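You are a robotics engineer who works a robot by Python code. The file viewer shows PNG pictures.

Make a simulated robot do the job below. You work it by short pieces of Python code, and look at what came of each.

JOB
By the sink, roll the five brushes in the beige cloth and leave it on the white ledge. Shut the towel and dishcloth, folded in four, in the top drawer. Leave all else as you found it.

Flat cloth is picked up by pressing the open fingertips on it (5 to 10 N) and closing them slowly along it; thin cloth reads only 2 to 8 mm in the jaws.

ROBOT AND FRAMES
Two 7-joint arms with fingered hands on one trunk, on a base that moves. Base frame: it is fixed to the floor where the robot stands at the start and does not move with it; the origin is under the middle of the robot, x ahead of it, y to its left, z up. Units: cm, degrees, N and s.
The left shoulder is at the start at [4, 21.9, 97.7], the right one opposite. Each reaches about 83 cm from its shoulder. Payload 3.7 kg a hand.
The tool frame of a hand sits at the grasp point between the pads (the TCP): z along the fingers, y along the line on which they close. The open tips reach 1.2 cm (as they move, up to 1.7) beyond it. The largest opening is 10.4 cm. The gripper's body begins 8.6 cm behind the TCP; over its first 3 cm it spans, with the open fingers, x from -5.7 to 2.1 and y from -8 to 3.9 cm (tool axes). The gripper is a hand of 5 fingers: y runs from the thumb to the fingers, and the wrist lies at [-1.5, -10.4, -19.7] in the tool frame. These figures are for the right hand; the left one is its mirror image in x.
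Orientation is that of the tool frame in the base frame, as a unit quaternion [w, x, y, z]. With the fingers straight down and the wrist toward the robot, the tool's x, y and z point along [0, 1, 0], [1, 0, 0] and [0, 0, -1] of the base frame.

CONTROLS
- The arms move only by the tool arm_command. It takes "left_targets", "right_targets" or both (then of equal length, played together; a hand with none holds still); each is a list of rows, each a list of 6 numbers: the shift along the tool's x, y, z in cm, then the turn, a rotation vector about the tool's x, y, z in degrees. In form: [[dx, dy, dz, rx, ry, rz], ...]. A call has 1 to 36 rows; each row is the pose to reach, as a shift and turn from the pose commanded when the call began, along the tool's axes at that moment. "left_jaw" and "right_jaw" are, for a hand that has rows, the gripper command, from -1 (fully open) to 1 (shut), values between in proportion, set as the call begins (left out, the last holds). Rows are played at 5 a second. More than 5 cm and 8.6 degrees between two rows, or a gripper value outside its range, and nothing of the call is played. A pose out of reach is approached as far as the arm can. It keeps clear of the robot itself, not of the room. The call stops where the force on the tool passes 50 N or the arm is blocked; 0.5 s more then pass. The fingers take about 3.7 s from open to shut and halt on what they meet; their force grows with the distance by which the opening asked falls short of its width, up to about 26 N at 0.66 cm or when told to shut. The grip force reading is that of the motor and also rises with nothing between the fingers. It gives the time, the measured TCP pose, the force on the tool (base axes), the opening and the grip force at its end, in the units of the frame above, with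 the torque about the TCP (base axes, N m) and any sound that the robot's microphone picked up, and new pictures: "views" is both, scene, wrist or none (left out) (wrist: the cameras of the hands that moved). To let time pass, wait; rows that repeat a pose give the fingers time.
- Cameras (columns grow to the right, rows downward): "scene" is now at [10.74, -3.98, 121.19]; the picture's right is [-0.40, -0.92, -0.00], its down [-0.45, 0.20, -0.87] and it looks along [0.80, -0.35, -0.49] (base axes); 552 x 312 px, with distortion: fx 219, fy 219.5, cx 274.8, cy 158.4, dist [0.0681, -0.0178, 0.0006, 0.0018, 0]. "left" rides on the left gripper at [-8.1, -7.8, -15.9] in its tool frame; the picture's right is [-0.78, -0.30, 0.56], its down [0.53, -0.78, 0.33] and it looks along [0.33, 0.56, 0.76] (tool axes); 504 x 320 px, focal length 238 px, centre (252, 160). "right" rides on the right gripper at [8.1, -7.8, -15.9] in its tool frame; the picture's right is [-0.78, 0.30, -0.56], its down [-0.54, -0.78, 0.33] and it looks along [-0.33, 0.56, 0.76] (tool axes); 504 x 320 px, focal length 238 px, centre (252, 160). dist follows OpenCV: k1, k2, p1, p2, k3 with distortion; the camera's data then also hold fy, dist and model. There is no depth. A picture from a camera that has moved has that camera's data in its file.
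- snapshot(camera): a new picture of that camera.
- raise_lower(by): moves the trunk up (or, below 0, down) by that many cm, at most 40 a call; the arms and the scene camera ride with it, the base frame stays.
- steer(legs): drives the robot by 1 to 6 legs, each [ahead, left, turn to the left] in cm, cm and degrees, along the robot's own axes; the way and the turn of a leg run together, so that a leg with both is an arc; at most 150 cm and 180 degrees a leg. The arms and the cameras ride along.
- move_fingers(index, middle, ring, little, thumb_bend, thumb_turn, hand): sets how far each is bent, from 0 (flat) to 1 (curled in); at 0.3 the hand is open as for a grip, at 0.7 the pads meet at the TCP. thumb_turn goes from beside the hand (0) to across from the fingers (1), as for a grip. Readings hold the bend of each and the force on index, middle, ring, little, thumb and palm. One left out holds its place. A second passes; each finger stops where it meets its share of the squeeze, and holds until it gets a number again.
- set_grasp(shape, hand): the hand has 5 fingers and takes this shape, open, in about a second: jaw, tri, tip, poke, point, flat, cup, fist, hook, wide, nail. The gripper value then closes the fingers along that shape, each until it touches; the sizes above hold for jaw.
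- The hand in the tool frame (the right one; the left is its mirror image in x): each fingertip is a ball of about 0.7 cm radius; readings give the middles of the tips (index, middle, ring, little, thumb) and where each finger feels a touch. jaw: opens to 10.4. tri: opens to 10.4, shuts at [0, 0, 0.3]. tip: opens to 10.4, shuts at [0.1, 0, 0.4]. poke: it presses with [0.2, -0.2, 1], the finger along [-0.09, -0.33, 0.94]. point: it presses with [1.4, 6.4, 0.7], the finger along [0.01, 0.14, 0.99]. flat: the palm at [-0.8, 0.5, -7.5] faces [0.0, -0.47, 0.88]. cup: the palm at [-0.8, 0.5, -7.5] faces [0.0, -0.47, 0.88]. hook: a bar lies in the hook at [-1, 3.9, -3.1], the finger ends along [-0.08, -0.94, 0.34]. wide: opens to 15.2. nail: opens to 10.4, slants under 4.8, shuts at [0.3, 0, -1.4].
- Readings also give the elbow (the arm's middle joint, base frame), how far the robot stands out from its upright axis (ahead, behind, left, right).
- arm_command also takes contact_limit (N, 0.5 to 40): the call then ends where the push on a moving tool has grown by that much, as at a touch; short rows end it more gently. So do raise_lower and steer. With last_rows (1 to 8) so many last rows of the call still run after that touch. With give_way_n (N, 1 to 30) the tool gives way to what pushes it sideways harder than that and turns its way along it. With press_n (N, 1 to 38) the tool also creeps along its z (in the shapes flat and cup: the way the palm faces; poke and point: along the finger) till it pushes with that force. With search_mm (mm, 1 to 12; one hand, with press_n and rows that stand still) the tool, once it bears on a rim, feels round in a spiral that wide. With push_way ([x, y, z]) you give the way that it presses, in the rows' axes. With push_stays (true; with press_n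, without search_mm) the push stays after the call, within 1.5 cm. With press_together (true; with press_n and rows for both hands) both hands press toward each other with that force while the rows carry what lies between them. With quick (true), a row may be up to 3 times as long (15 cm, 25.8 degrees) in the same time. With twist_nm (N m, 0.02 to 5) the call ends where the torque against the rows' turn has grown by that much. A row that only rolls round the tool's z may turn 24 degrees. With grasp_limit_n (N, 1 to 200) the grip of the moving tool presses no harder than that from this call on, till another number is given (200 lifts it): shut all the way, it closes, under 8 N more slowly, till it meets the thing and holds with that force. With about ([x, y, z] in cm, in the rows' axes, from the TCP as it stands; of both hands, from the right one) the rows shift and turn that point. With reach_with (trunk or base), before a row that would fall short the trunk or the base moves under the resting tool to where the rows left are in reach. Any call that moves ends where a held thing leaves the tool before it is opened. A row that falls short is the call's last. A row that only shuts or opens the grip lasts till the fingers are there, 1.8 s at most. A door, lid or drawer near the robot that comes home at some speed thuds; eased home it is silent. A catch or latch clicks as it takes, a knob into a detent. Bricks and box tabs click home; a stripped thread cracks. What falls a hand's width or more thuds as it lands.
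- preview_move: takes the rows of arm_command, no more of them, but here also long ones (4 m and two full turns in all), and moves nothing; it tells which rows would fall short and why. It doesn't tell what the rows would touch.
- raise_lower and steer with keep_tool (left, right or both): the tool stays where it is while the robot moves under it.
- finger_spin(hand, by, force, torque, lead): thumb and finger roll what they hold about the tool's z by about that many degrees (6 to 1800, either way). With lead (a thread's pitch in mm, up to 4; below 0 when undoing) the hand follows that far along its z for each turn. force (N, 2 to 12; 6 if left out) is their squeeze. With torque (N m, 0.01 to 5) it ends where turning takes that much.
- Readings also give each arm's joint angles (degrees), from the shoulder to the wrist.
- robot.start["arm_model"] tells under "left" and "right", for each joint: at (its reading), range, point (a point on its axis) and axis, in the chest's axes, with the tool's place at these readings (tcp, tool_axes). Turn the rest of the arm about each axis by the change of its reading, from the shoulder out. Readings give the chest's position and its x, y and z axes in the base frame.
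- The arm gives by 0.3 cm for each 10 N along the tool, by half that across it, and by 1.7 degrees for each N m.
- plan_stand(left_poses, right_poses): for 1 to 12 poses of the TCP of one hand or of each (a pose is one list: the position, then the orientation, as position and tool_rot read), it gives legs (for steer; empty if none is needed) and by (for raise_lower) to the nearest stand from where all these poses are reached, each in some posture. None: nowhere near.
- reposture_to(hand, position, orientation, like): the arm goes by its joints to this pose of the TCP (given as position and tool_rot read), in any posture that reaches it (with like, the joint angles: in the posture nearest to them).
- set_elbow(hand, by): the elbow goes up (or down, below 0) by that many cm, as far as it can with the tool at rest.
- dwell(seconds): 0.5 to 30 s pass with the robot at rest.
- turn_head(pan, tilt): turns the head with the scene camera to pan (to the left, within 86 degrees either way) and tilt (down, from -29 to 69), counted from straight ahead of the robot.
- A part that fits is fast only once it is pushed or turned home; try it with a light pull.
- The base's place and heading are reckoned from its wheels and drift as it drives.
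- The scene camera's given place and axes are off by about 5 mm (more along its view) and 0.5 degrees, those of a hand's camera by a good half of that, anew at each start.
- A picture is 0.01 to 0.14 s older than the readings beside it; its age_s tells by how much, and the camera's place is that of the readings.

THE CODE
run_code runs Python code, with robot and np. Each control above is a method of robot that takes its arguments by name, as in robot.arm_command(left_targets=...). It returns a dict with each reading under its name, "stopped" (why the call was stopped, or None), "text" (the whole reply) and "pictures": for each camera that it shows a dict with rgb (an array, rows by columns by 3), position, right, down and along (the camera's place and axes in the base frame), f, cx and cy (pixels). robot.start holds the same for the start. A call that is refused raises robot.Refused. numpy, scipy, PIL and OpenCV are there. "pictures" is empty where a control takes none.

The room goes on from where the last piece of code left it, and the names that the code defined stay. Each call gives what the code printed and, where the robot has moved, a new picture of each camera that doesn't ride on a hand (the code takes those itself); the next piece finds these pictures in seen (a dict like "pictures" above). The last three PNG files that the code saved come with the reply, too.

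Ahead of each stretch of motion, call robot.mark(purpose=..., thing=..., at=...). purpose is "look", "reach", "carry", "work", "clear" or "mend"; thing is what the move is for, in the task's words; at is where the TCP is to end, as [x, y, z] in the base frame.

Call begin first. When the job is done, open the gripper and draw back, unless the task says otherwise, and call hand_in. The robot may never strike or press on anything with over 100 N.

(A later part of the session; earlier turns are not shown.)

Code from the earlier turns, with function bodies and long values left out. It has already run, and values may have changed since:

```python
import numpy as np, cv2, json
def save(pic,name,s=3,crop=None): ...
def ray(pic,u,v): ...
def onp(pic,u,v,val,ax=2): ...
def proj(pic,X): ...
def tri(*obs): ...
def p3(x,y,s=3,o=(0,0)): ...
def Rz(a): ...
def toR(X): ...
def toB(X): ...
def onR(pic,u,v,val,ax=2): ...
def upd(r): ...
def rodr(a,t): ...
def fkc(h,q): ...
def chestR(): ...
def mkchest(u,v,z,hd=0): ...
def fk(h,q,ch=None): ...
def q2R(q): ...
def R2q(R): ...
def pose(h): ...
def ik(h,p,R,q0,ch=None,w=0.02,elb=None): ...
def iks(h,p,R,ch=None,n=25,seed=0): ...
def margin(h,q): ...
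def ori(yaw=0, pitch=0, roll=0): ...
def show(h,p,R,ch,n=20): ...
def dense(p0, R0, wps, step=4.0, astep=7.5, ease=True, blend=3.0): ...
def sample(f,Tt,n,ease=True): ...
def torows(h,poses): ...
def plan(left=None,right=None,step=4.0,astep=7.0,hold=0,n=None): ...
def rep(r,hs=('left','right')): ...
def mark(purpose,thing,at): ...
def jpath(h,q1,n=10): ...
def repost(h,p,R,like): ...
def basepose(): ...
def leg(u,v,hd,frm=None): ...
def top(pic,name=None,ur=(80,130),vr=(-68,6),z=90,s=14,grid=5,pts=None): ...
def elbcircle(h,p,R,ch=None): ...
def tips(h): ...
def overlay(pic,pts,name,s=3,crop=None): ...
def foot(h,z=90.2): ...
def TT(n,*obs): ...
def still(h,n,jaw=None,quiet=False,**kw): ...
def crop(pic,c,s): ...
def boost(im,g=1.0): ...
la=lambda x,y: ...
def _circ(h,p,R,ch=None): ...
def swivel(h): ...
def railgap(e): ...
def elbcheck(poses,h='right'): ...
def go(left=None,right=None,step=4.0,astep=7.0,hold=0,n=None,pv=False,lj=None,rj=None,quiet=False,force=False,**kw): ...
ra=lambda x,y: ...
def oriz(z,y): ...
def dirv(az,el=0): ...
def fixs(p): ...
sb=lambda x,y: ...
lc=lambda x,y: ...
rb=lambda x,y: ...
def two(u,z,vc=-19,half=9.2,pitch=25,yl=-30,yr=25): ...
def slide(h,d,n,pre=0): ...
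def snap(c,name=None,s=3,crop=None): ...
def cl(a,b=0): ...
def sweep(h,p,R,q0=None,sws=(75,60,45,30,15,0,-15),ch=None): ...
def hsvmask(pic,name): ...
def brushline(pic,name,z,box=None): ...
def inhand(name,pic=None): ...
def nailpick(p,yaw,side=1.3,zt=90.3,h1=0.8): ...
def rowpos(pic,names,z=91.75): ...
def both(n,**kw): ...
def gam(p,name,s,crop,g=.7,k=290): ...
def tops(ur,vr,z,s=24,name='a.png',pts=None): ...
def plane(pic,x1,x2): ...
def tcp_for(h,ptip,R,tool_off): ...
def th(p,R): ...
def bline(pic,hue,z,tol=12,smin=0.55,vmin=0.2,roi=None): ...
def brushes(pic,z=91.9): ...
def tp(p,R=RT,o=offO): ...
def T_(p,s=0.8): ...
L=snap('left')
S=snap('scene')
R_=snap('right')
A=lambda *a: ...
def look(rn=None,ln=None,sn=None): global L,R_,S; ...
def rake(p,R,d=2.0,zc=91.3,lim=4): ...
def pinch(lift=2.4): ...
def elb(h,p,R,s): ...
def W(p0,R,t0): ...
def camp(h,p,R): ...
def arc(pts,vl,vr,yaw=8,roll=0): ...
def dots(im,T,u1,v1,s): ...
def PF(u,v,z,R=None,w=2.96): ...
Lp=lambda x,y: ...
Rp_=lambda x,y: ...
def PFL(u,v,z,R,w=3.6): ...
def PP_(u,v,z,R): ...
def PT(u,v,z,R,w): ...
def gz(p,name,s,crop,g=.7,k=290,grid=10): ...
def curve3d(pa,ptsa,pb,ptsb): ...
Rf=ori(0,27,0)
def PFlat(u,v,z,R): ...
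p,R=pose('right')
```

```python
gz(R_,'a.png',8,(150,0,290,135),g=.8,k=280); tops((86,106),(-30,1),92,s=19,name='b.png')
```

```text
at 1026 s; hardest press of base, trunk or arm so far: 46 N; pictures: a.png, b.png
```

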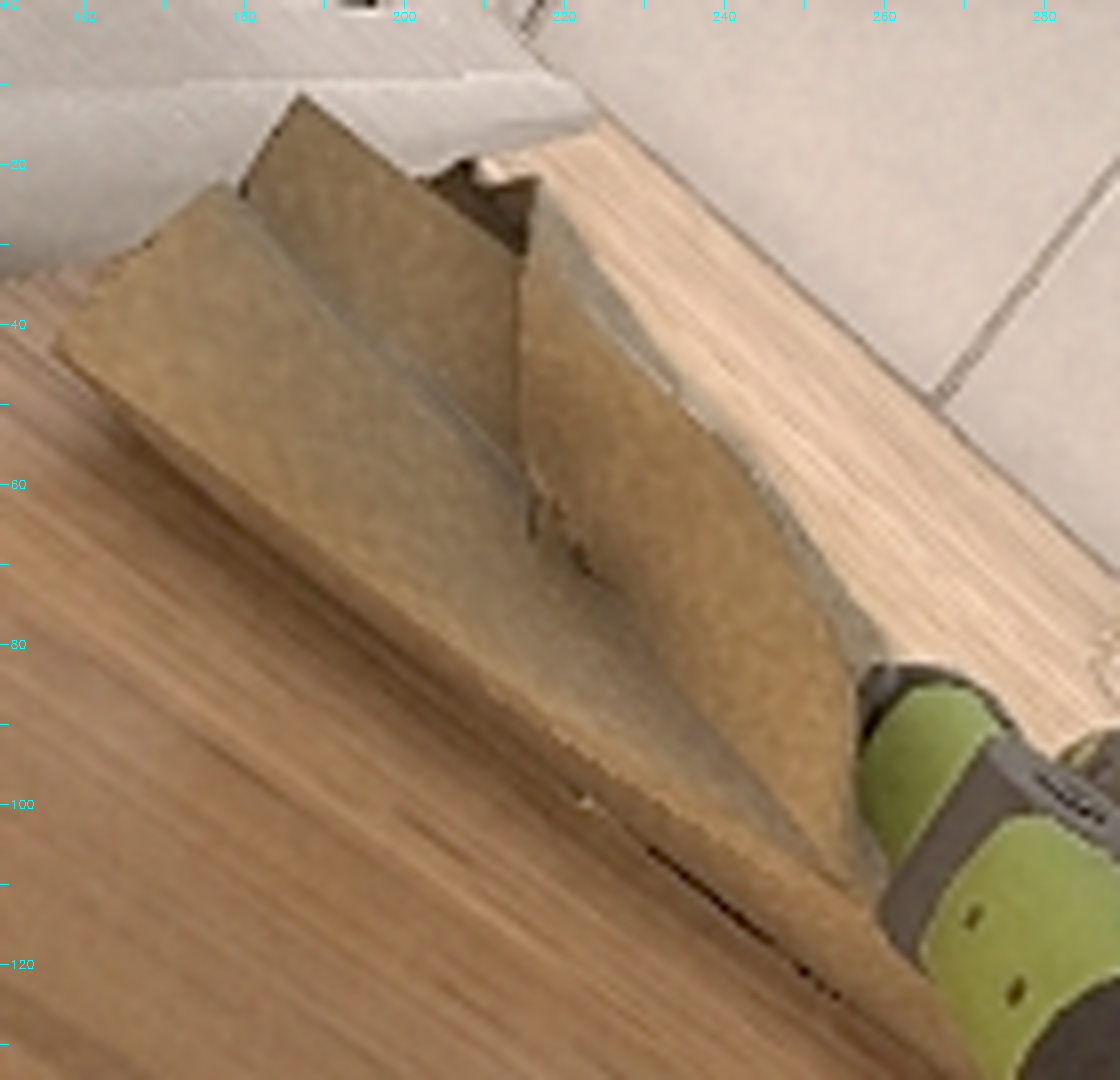

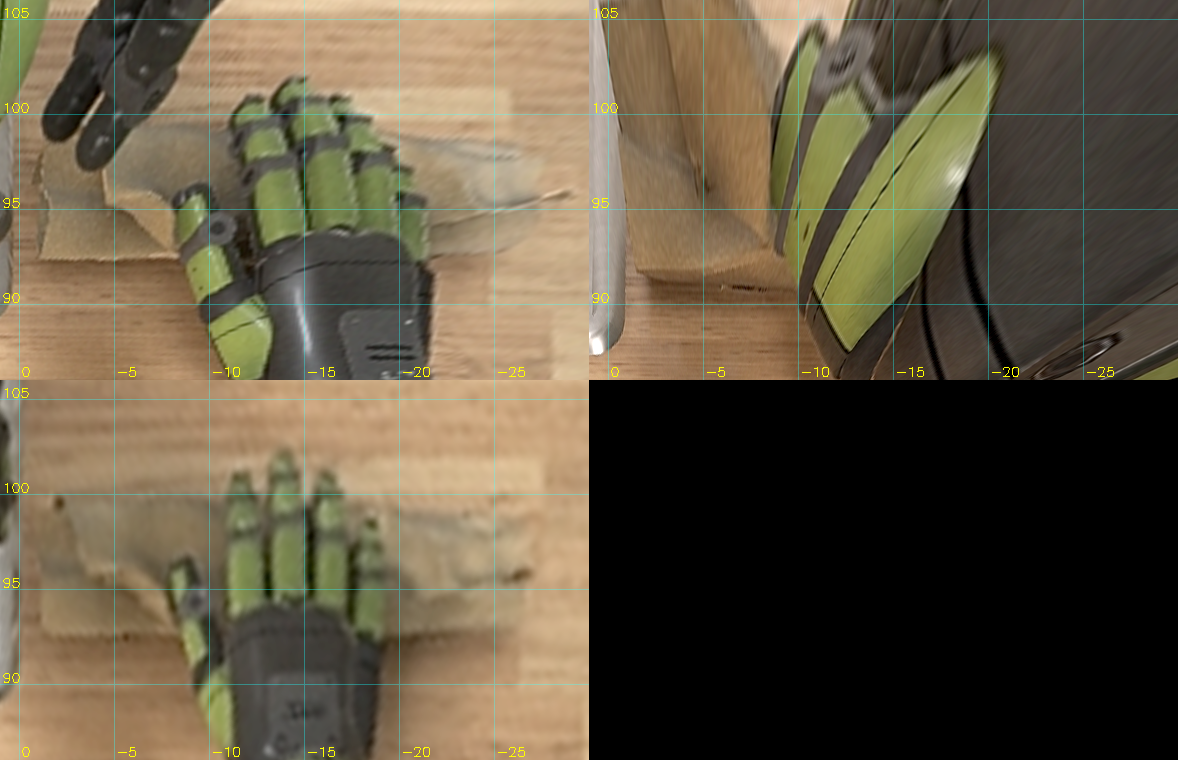

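```python
p,R=pose('right')
go(right=[(p+A(-3.0,0,0),Rf,0.5)],press_n=3.2,hold=1)
look(); gz(L,'a.png',5,(220,50,420,240))
p,R=pose('right')
mark('clear','beige cloth with brushes',p+A(-1,0,5))
go(right=[(p+A(0,0,1.5),Rf,0.6),(p+A(-2,0,6),ori(0,22,0),1.5)],hold=1)
look(); gz(L,'b.png',5,(220,50,420,240)); gam(R_,'c.png',2.2,(0,0,504,320))
```

```text
t 1028.1 stopped: None
  right [ 89.  -12.6  86.2] z [0.45, 0.0, -0.89] yaw 0 F [0.1 0.3 3.7] w 9.6 gf 0.1 ff [0.1, 0.1, 0.0, 0.0, 0.0, 0.1] elb [ 57.6 -40.5  99.6] q [ 23.  42. -64. 122. -22. -70.  77.]
t 1030.0 stopped: None
  right [ 87.  -12.6  92.1] z [0.38, -0.01, -0.93] yaw 0 F [-0.1  0.3  1. ] w 0.0 gf 0.0 ff [0.1, 0.0, 0.0, 0.0, 0.1, 0.1] elb [ 59.4 -40.9 100.9] q [ 28.  43. -59. 133.  -8. -82.  68.]
at 1030 s; hardest press of base, trunk or arm so far: 46 N; pictures: scene, a.png, b.png, c.png
```

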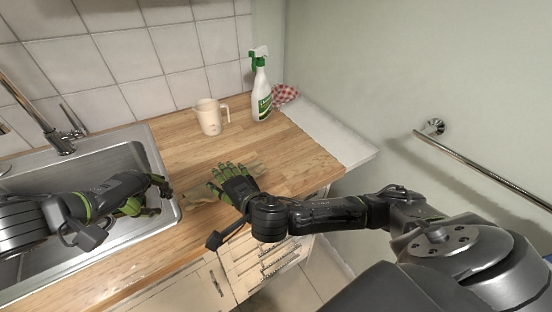

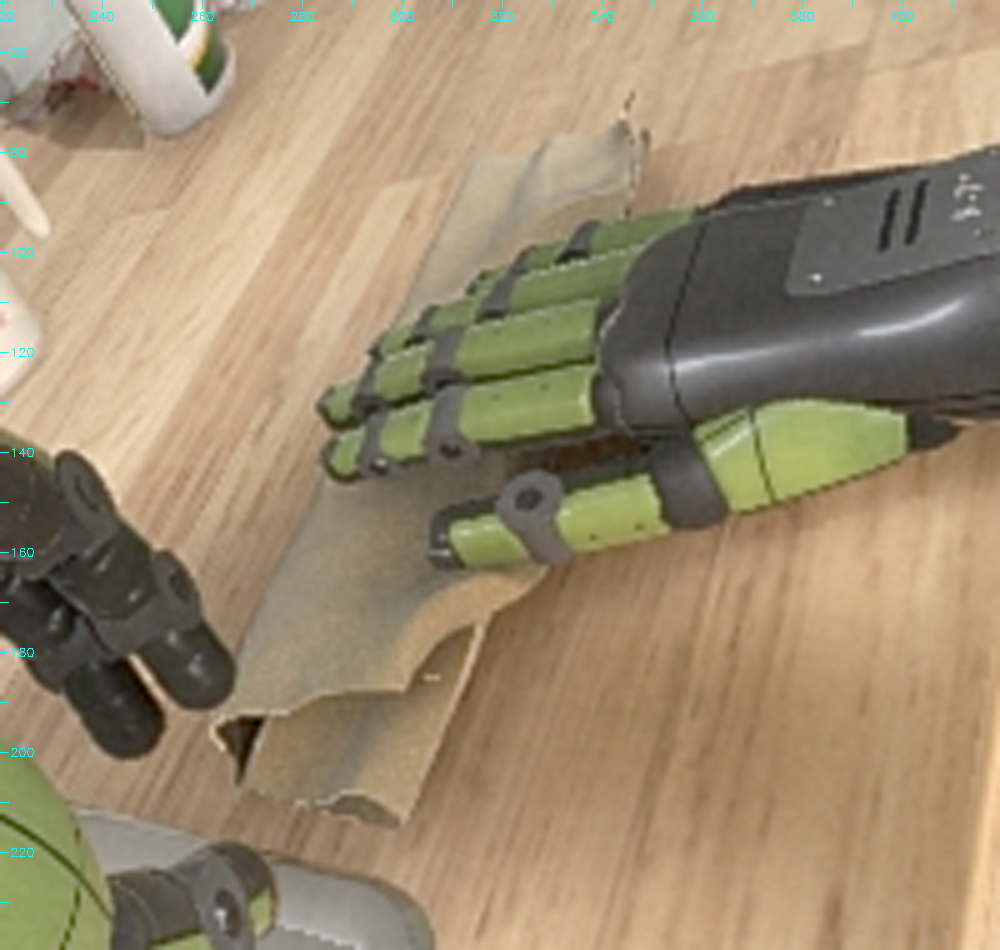

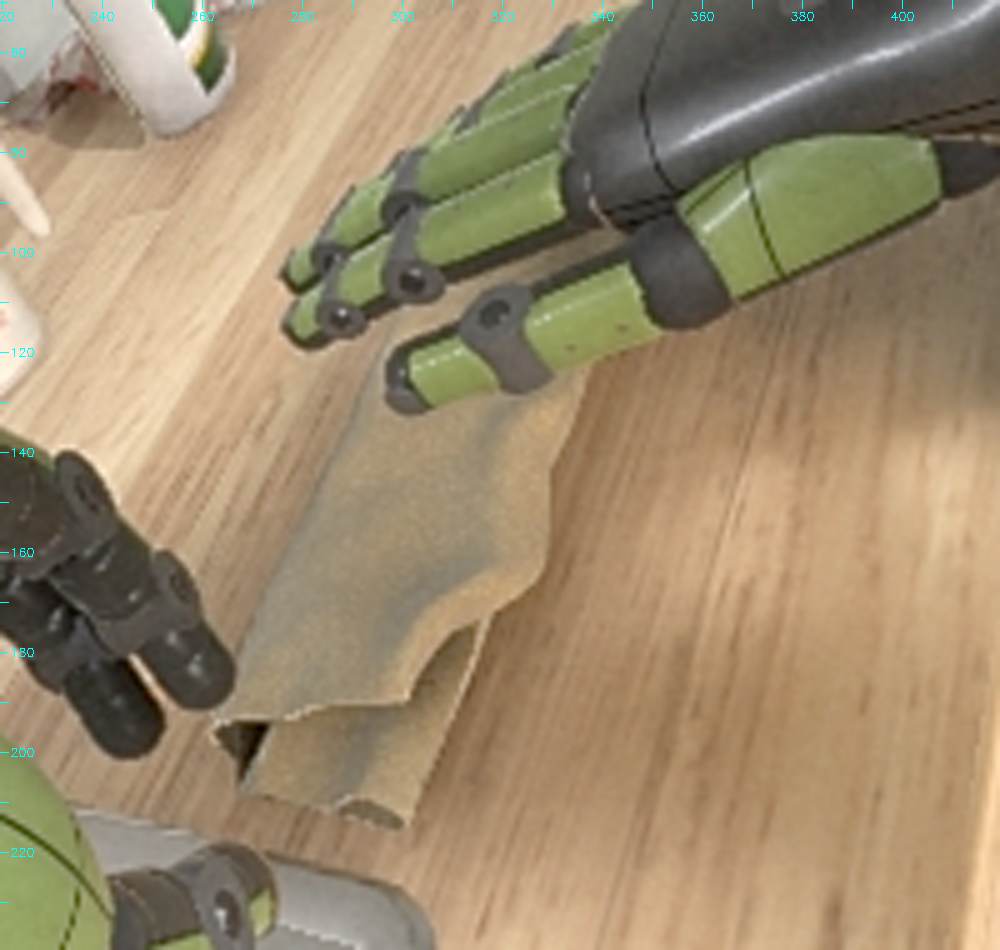

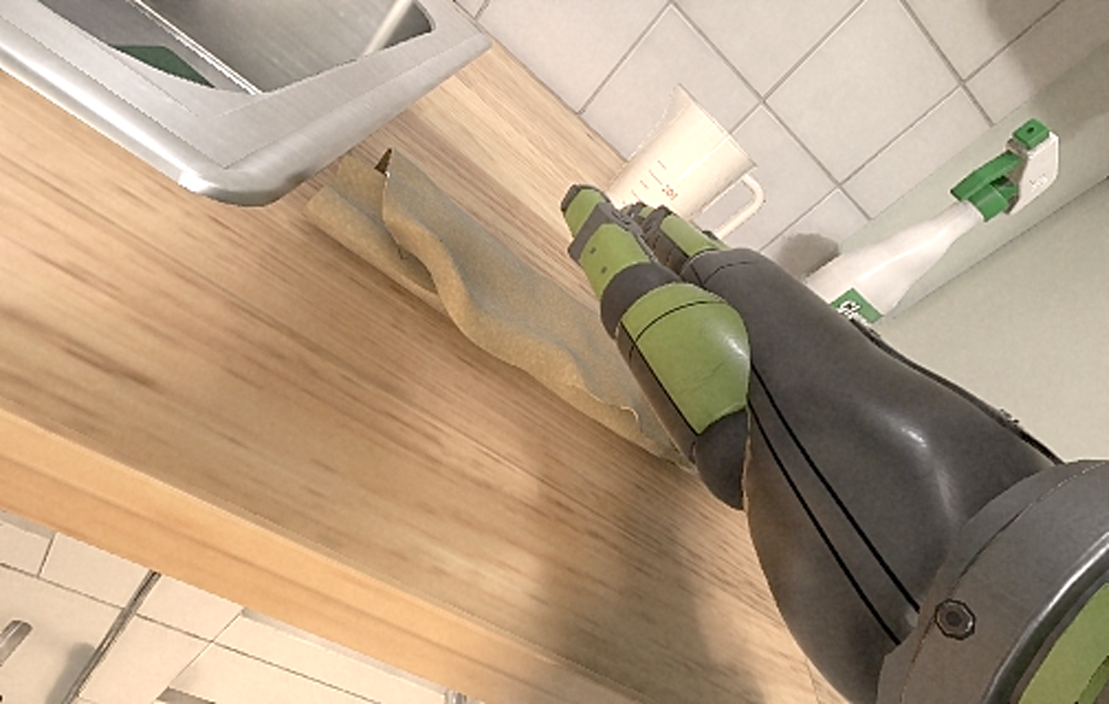

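```python
tops((84,104),(-30,1),92,s=19,name='b.png')
print(np.round(robot.start['arm_model']['right']['range']))
path=[(A(92,-13.6,98),ori(0,8,0)),(A(93.6,-13.6,92.3),ori(0,2,0)),(A(96,-19,92.3),ori(-30,2,0)),(A(97.5,-28,92.3),ori(-70,2,0)),(A(97.5,-38,92.3),ori(-95,2,0)),(A(97.5,-56.5,92.3),ori(-95,2,0))]
go(right=path,pv=True,step=4.5,astep=8)
```

```text
[[ -66.  170.]
 [ -23.  147.]
 [-147.  147.]
 [   2.  144.]
 [-164.  164.]
 [-115.  115.]
 [-172.  172.]]
swivel, rail gap now, with drift: (58, np.float64(10.1), np.float64(9.9))
21 rows: every row is in reach
at 1030 s; hardest press of base, trunk or arm so far: 46 N; pictures: scene, b.png
```

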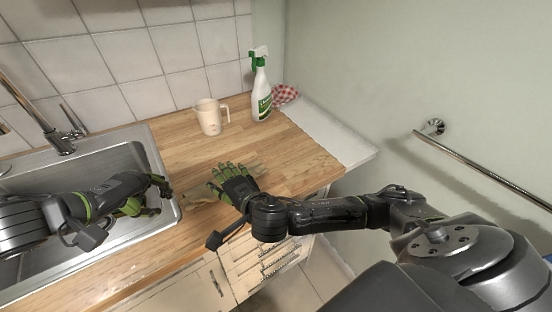

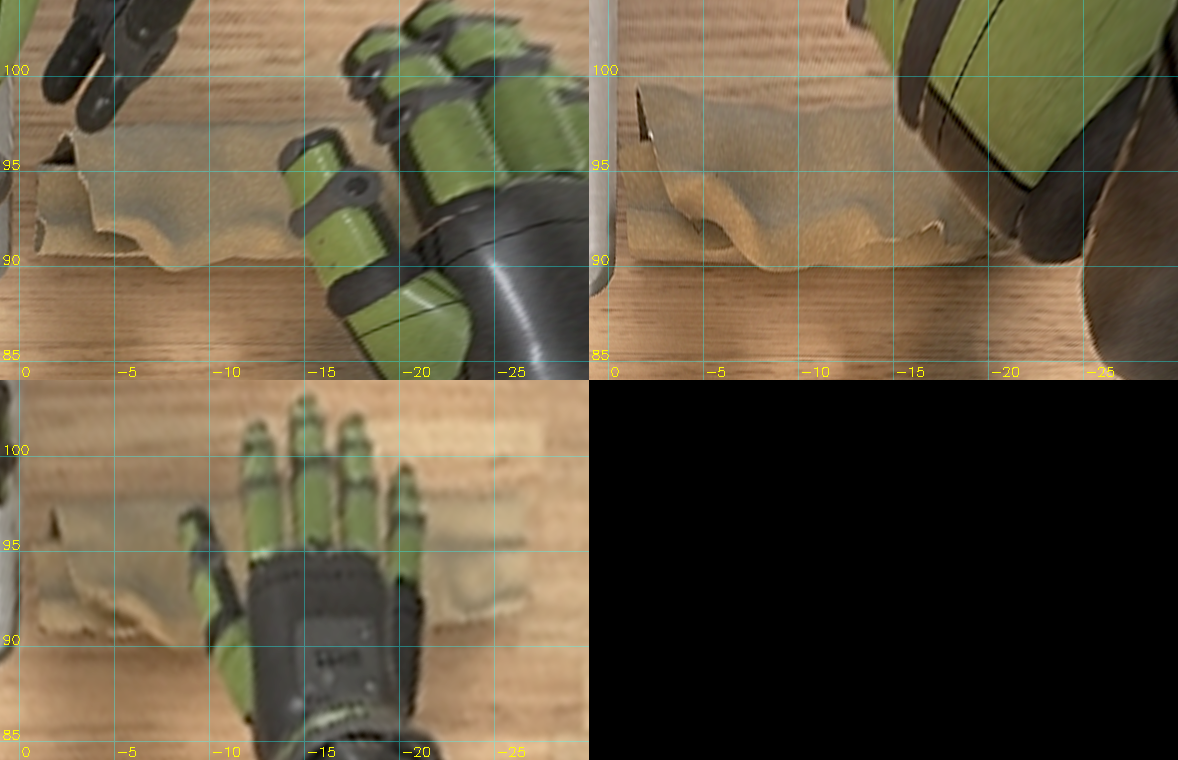

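```python
mark('reach','rolled brushes',A(93.9,-13.0,92.2))
go(right=[(A(91,-12.8,97.5),ori(0,10,0),1.8)],quiet=True)
r=upd(robot.set_grasp(shape='jaw',hand='right'))
go(right=[(A(93.9,-13.0,95.5),ori(0,1,0),1.2)],rj=-0.6,hold=1)
look(); gam(R_,'a.png',2.2,(0,0,504,320)); tops((84,104),(-30,1),92,s=19,name='b.png'); print(tips('right'))
```

```text
t 1033.7 stopped: None
  right [ 93.9 -13.   95.5] z [0.02, 0.01, -1.0] yaw 0 F [-0.2  0.2  0.2] w 8.36 gf 0.0 ff [0.0, 0.0, 0.0, 0.0, 0.0, 0.0] elb [ 67.6 -37.3 104.5] q [ 47.  34. -49. 113.  29. -91.  53.]
[[ 98.7 -12.4  95.2]
 [ 98.8 -14.   95.2]
 [ 98.7 -15.7  95.6]
 [ 98.9 -17.3  97. ]
 [ 89.  -12.9  95.2]]
at 1034 s; hardest press of base, trunk or arm so far: 46 N; pictures: scene, a.png, b.png
```

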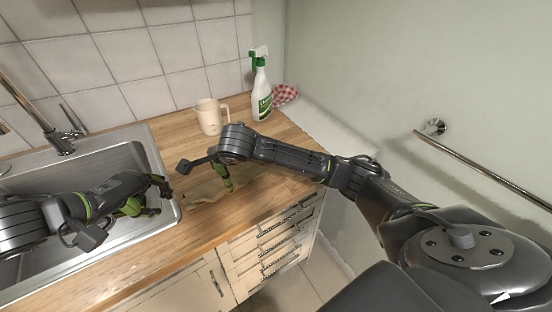

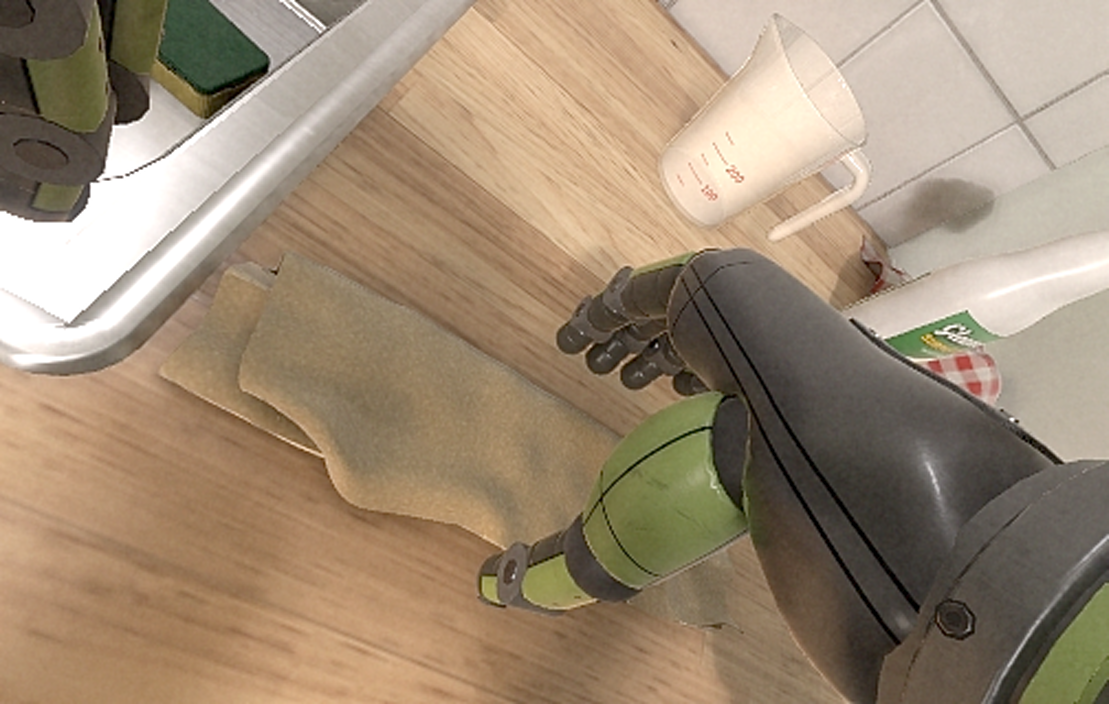

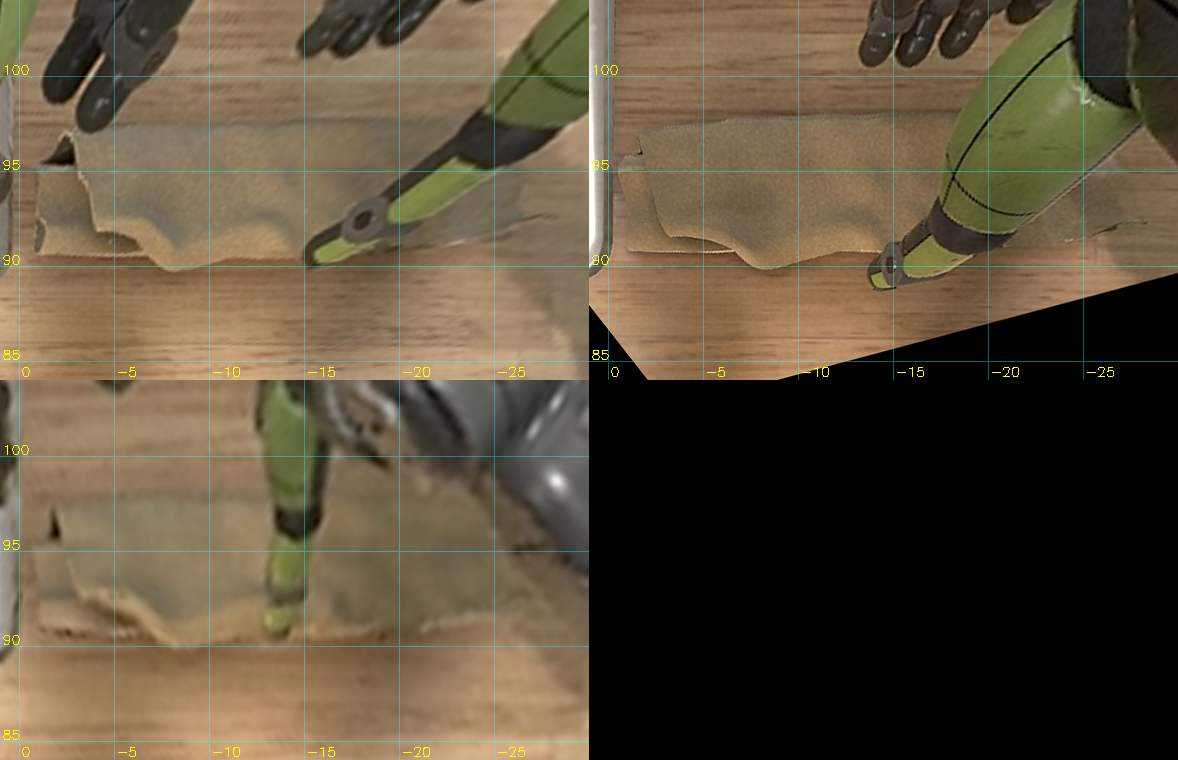

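```python
Rr=ori(0,0,1)
go(right=[(A(94.25,-13.0,92.2),Rr,0.7)],quiet=True)
still('right',6,0.0,grasp_limit_n=5)
print(tips('right'))
look(); gam(R_,'a.png',2.2,(0,0,504,320)); gz(L,'b.png',5,(220,50,420,240))
```

```text
t 1037.1 stopped: None
  right [ 94.3 -13.   92.2] z [0.0, 0.02, -1.0] yaw 0 F [-0.2 -0.   1.4] w 5.6 gf 5.0 ff [0.0, 0.0, 0.0, 0.0, 0.2, 0.0] elb [ 66.7 -37.2 103.4] q [ 44.  34. -50. 110.  27. -87.  53.]
[[ 97.6 -12.5  91.8]
 [ 97.6 -14.1  91.7]
 [ 97.4 -15.8  92. ]
 [ 97.4 -17.3  93.3]
 [ 90.6 -12.9  91.9]]
at 1037 s; hardest press of base, trunk or arm so far: 46 N; pictures: scene, a.png, b.png
```

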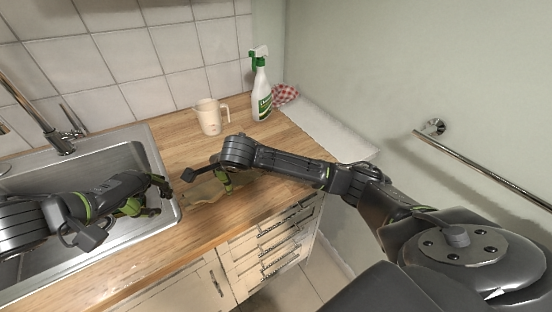

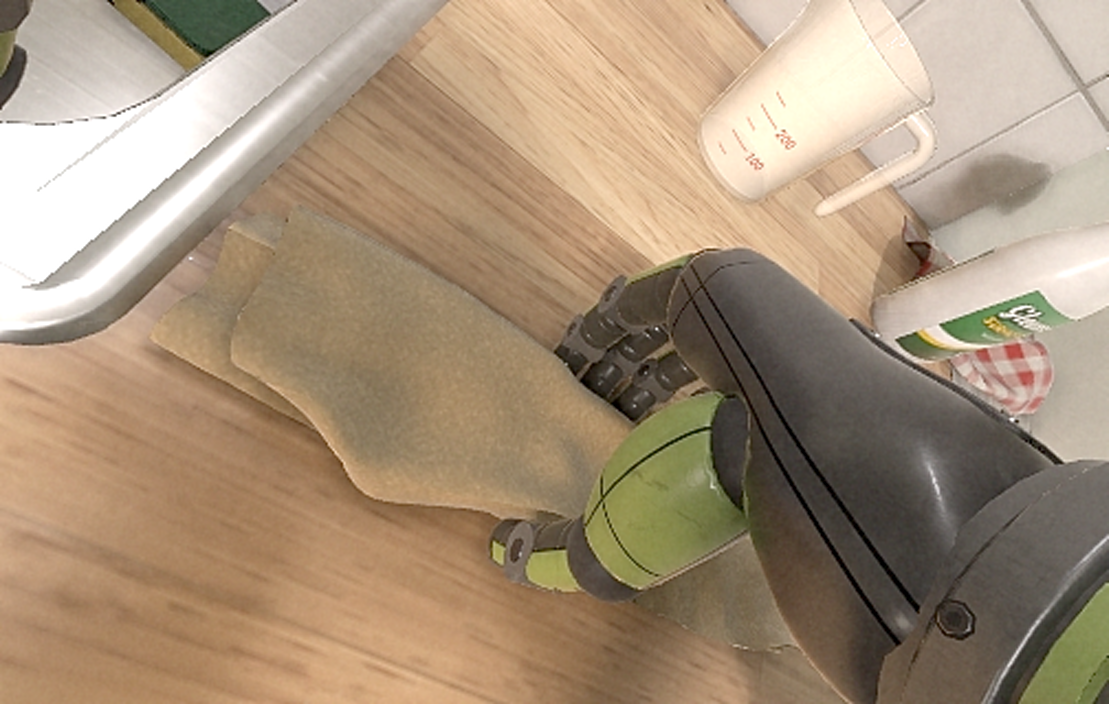

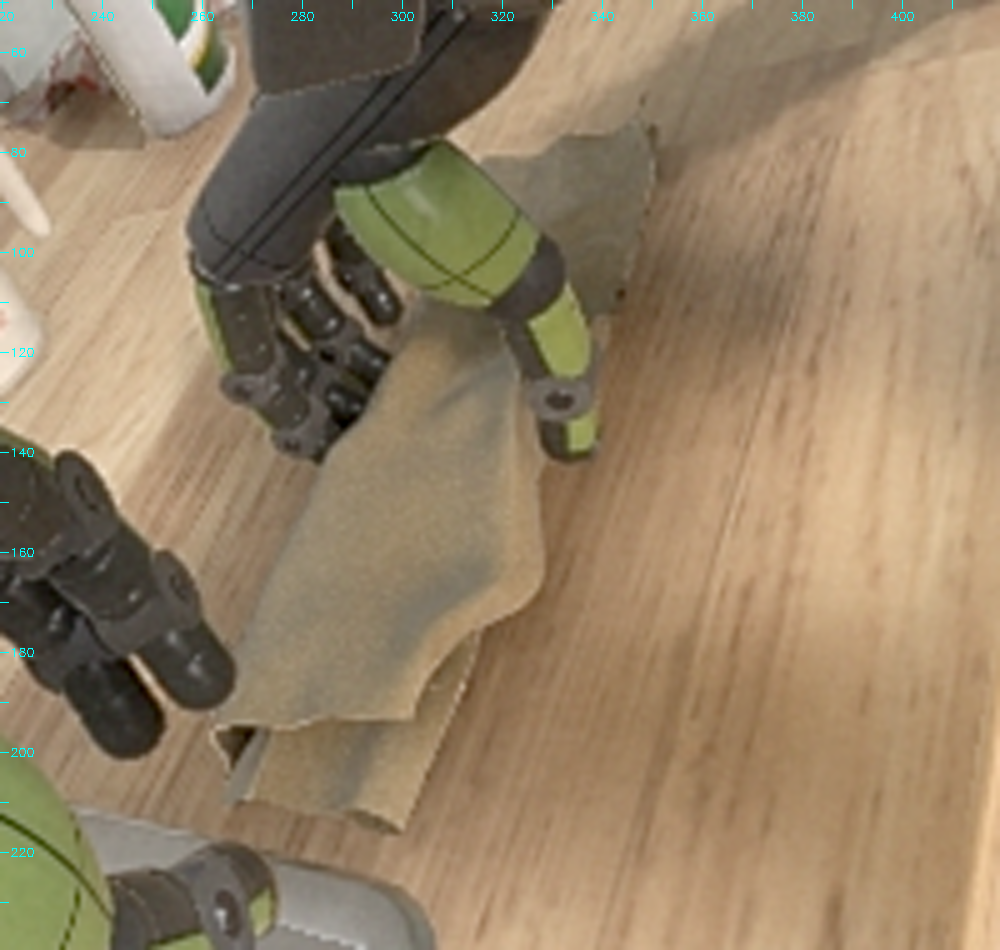

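```python
mark('carry','rolled brushes',A(97.5,-56.5,92.3))
z=92.32
go(right=[(A(94.6,-15.5,z),ori(-6,0,1),0.9),(A(96,-21,z),ori(-35,0,1),1.2),(A(97.3,-29,z),ori(-70,0,1),1.4),(A(97.6,-37,z),ori(-88,0,1),1.5)],astep=4.5,contact_limit=8)
print(tips('right'))
look(); gam(R_,'a.png',2.2,(0,0,504,320)); gam(L,'b.png',2.2,(0,0,504,320)); tops((80,114),(-50,-20),92,s=16,name='c.png')
```

```text
t 1047.2 stopped: None
  right [ 97.6 -37.   92.4] z [0.01, -0.0, -1.0] yaw -88 F [-0.4  0.5  0.3] w 5.22 gf 0.9 ff [0.1, 0.0, 0.0, 0.0, 2.7, 0.1] elb [ 68.7 -36.9 105.3] q [  49.   33.  -37.   80.   12. -116.   98.]
[[ 98.4 -40.2  91.9]
 [ 96.7 -40.1  92. ]
 [ 95.  -39.9  92.2]
 [ 93.4 -39.9  93.5]
 [ 97.6 -33.3  92.1]]
at 1047 s; hardest press of base, trunk or arm so far: 46 N; pictures: scene, a.png, b.png, c.png
```

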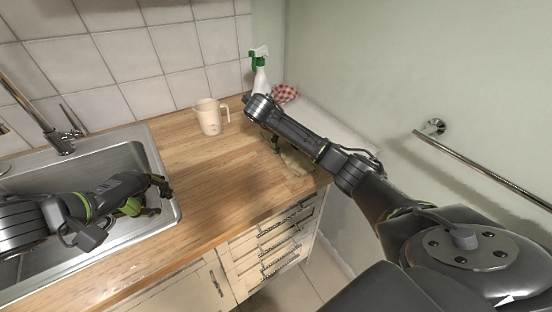

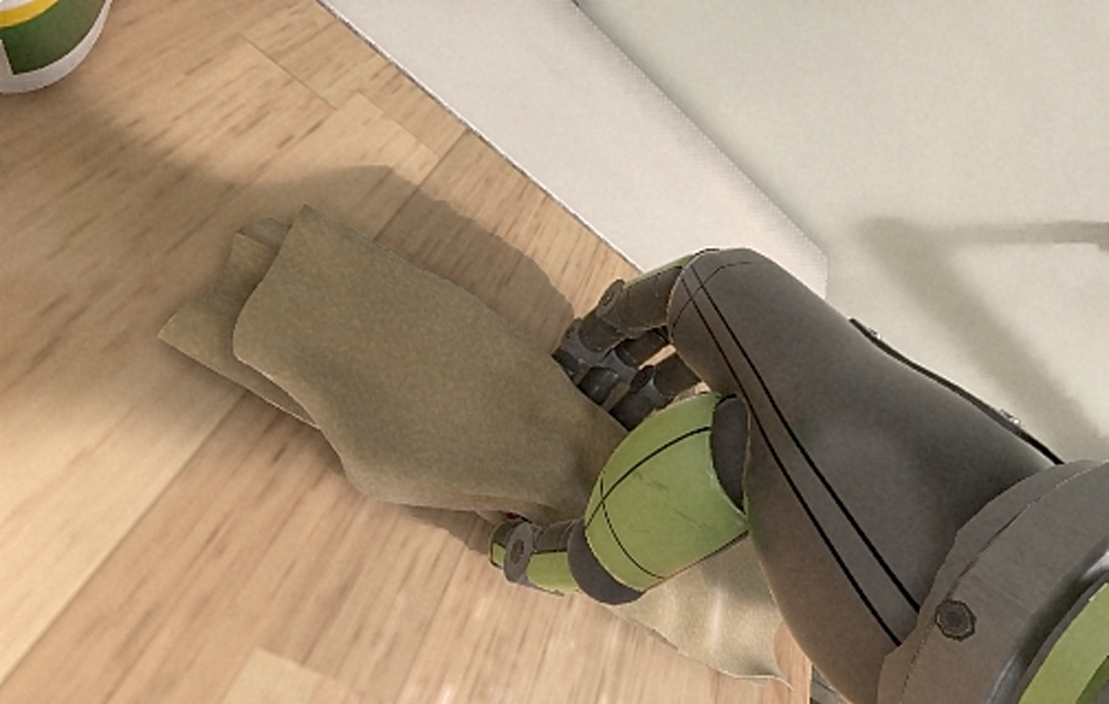

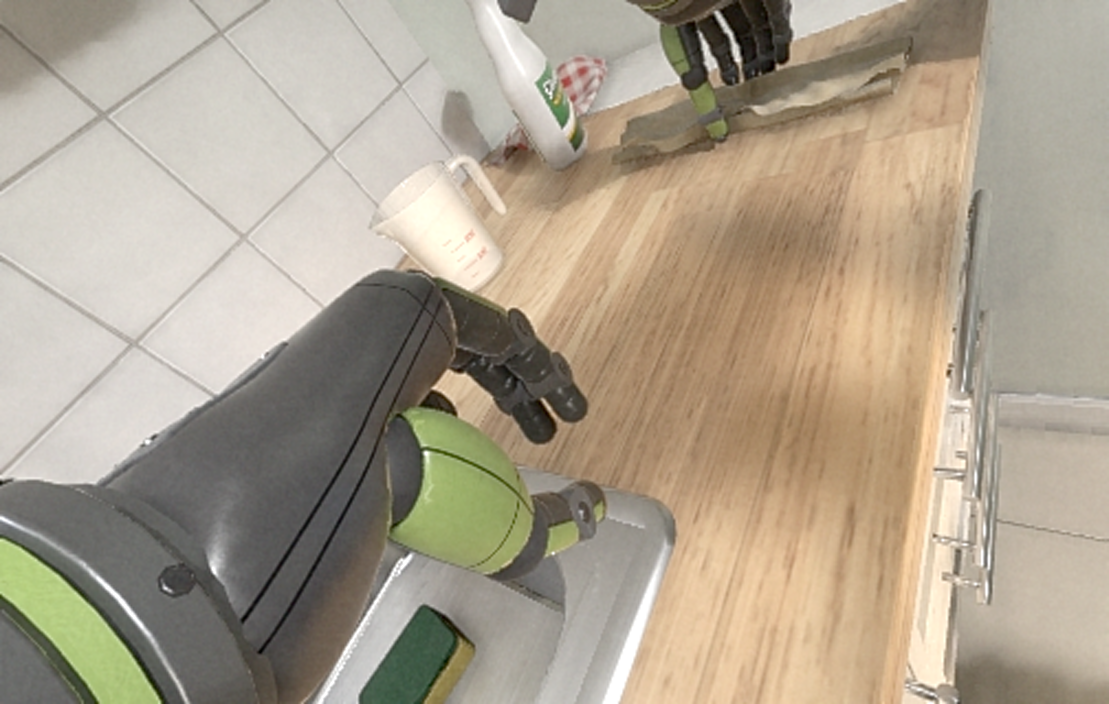

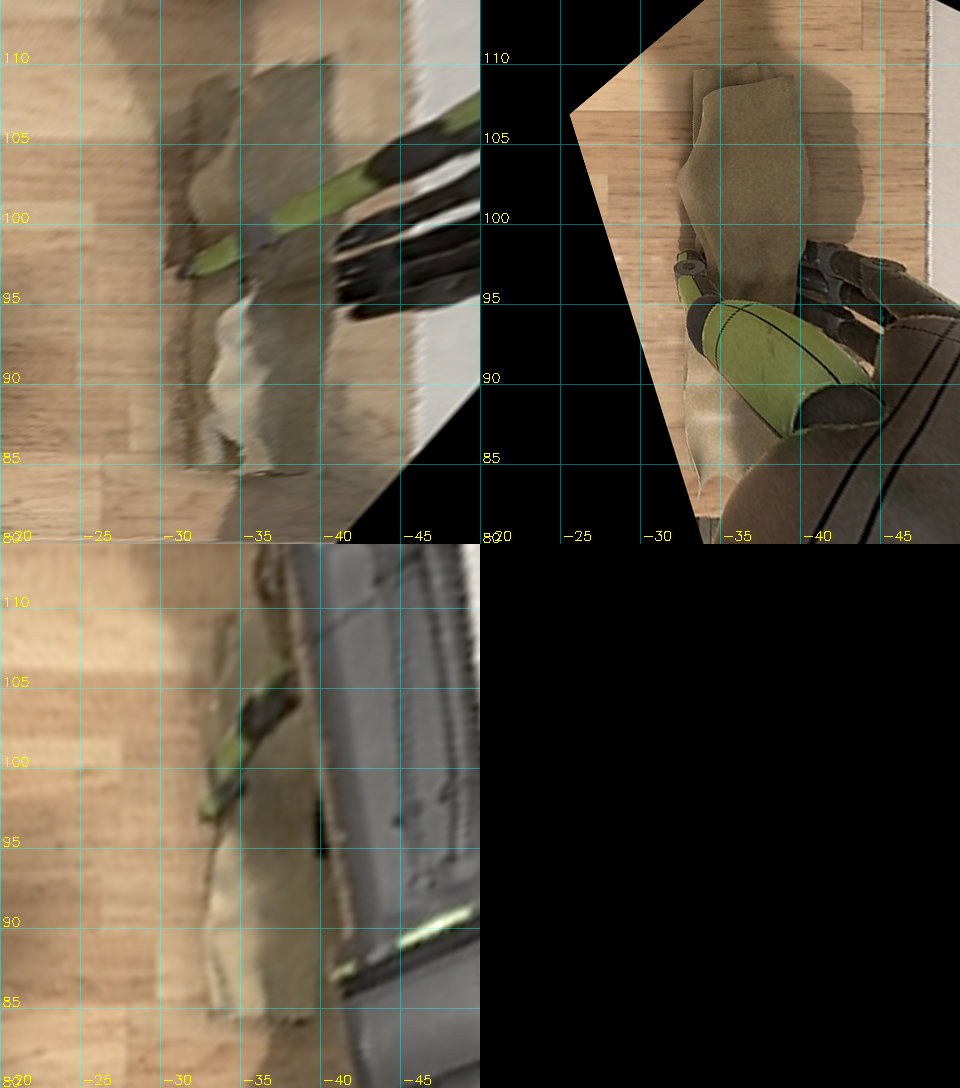

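```python
gz(R_,'a.png',10,(190,200,290,270))
go(right=[(A(98.2,-44,92.35),ori(-88,1,1),1.2),(A(98.6,-56.4,92.35),ori(-88,1,1),1.2)],rj=-0.12,contact_limit=6)
print(tips('right'))
look(); gam(R_,'b.png',2.2,(0,0,504,320)); tops((80,114),(-68,-38),92,s=16,name='c.png')
```

```text
t 1056.0 stopped: None
  right [ 98.7 -56.4  92.5] z [0.02, -0.02, -1.0] yaw -88 F [-0.3  0.8  0.2] w 5.92 gf 0.1 ff [0.0, 0.0, 0.0, 0.0, 0.2, 0.1] elb [ 67.1 -41.8 109.5] q [ 54.  44. -33.  55.  15. -91.  81.]
[[ 99.5 -60.   92.2]
 [ 97.7 -60.   92.1]
 [ 96.1 -60.1  92.4]
 [ 94.5 -60.4  93.6]
 [ 98.6 -52.8  92.1]]
at 1056 s; hardest press of base, trunk or arm so far: 46 N; pictures: scene, a.png, b.png, c.png
```

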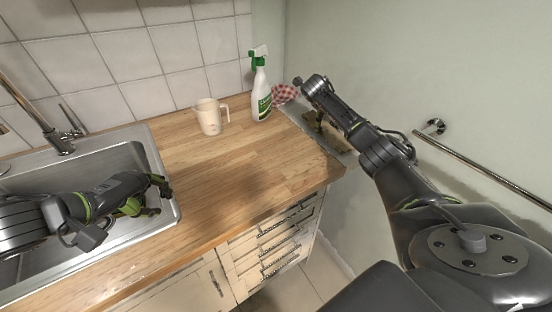

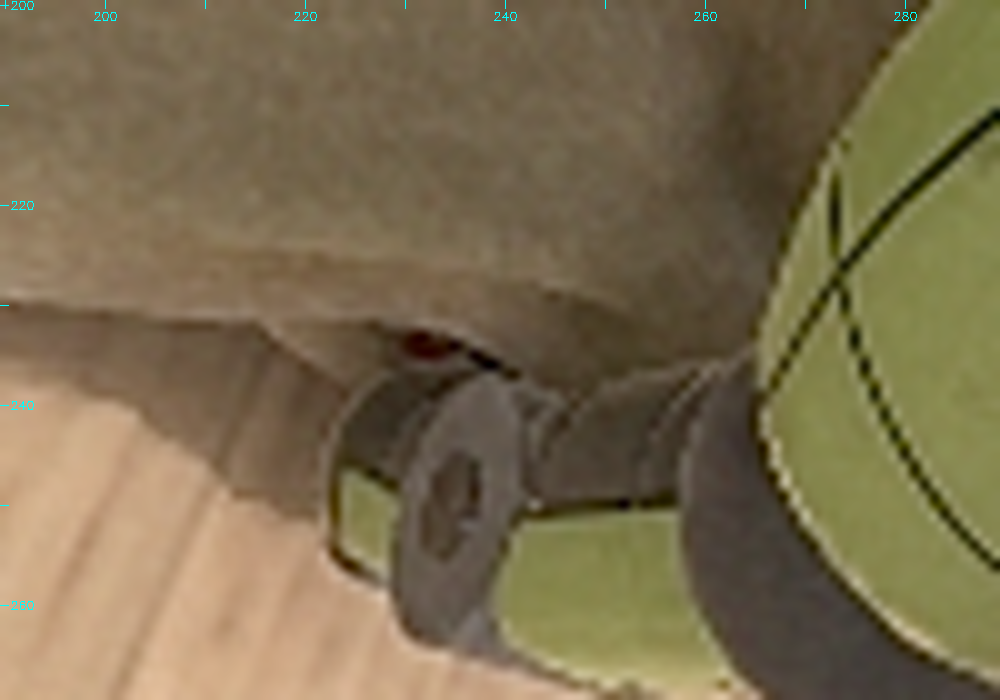

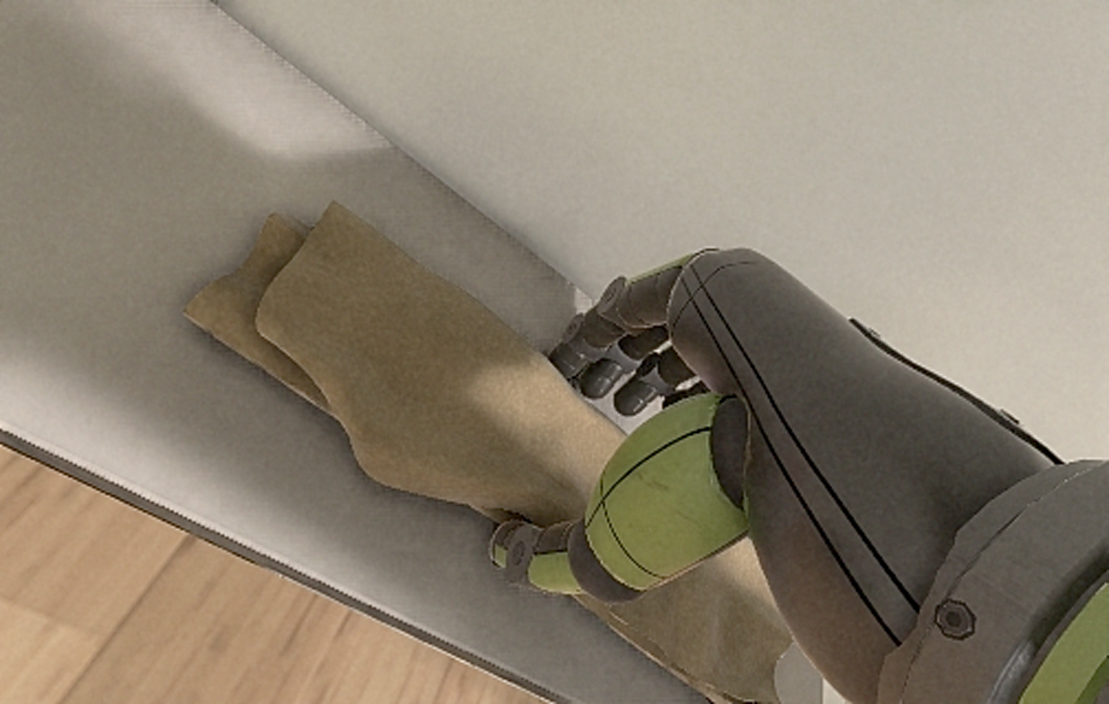

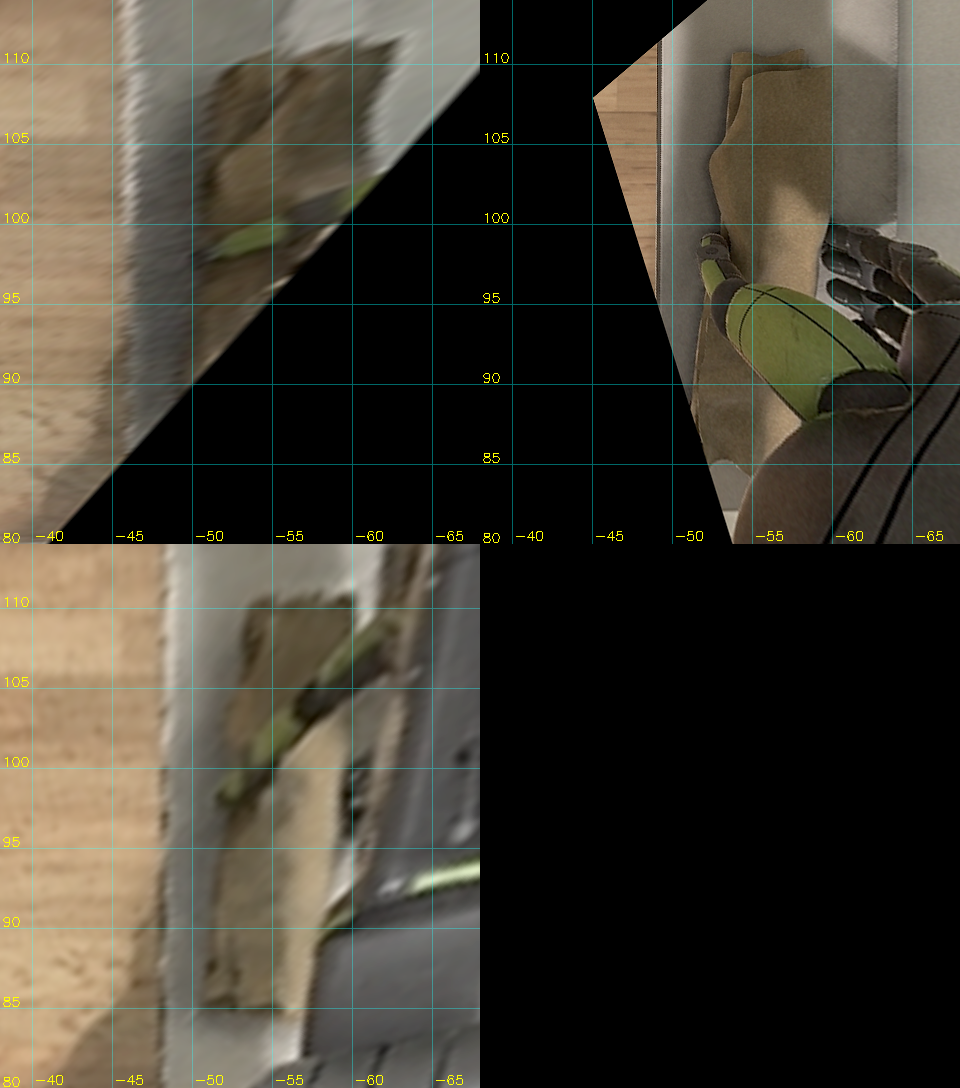

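```python
mark('clear','rolled brushes',A(99,-53,101))
go(right=[(A(98.6,-56.2,92.6),ori(-88,1,1),0.3)],rj=-0.35,hold=1,quiet=True)
go(right=[(A(98.6,-56.0,97),ori(-86,2,1),1.2),(A(99,-50,102),ori(-55,15,2),2.0),(A(101,-47,104),ori(-25,28,2),2.0)],astep=6,hold=1)
look(); gam(R_,'a.png',2.2,(0,0,504,320)); gam(S,'b.png',2.2,(0,0,552,312))
```

```text
t 1061.3 stopped: None
  right [101. -47. 104.] z [0.44, -0.16, -0.88] yaw -25 F [0.1 0.9 1.1] w 7.1 gf 0.0 ff [0.1, 0.0, 0.0, 0.0, 0.0, 0.0] elb [ 55.4 -49.9 113. ] q [ 36.  69. -32. 101.  23. -55.  60.]
at 1061 s; hardest press of base, trunk or arm so far: 46 N; pictures: scene, a.png, b.png
```

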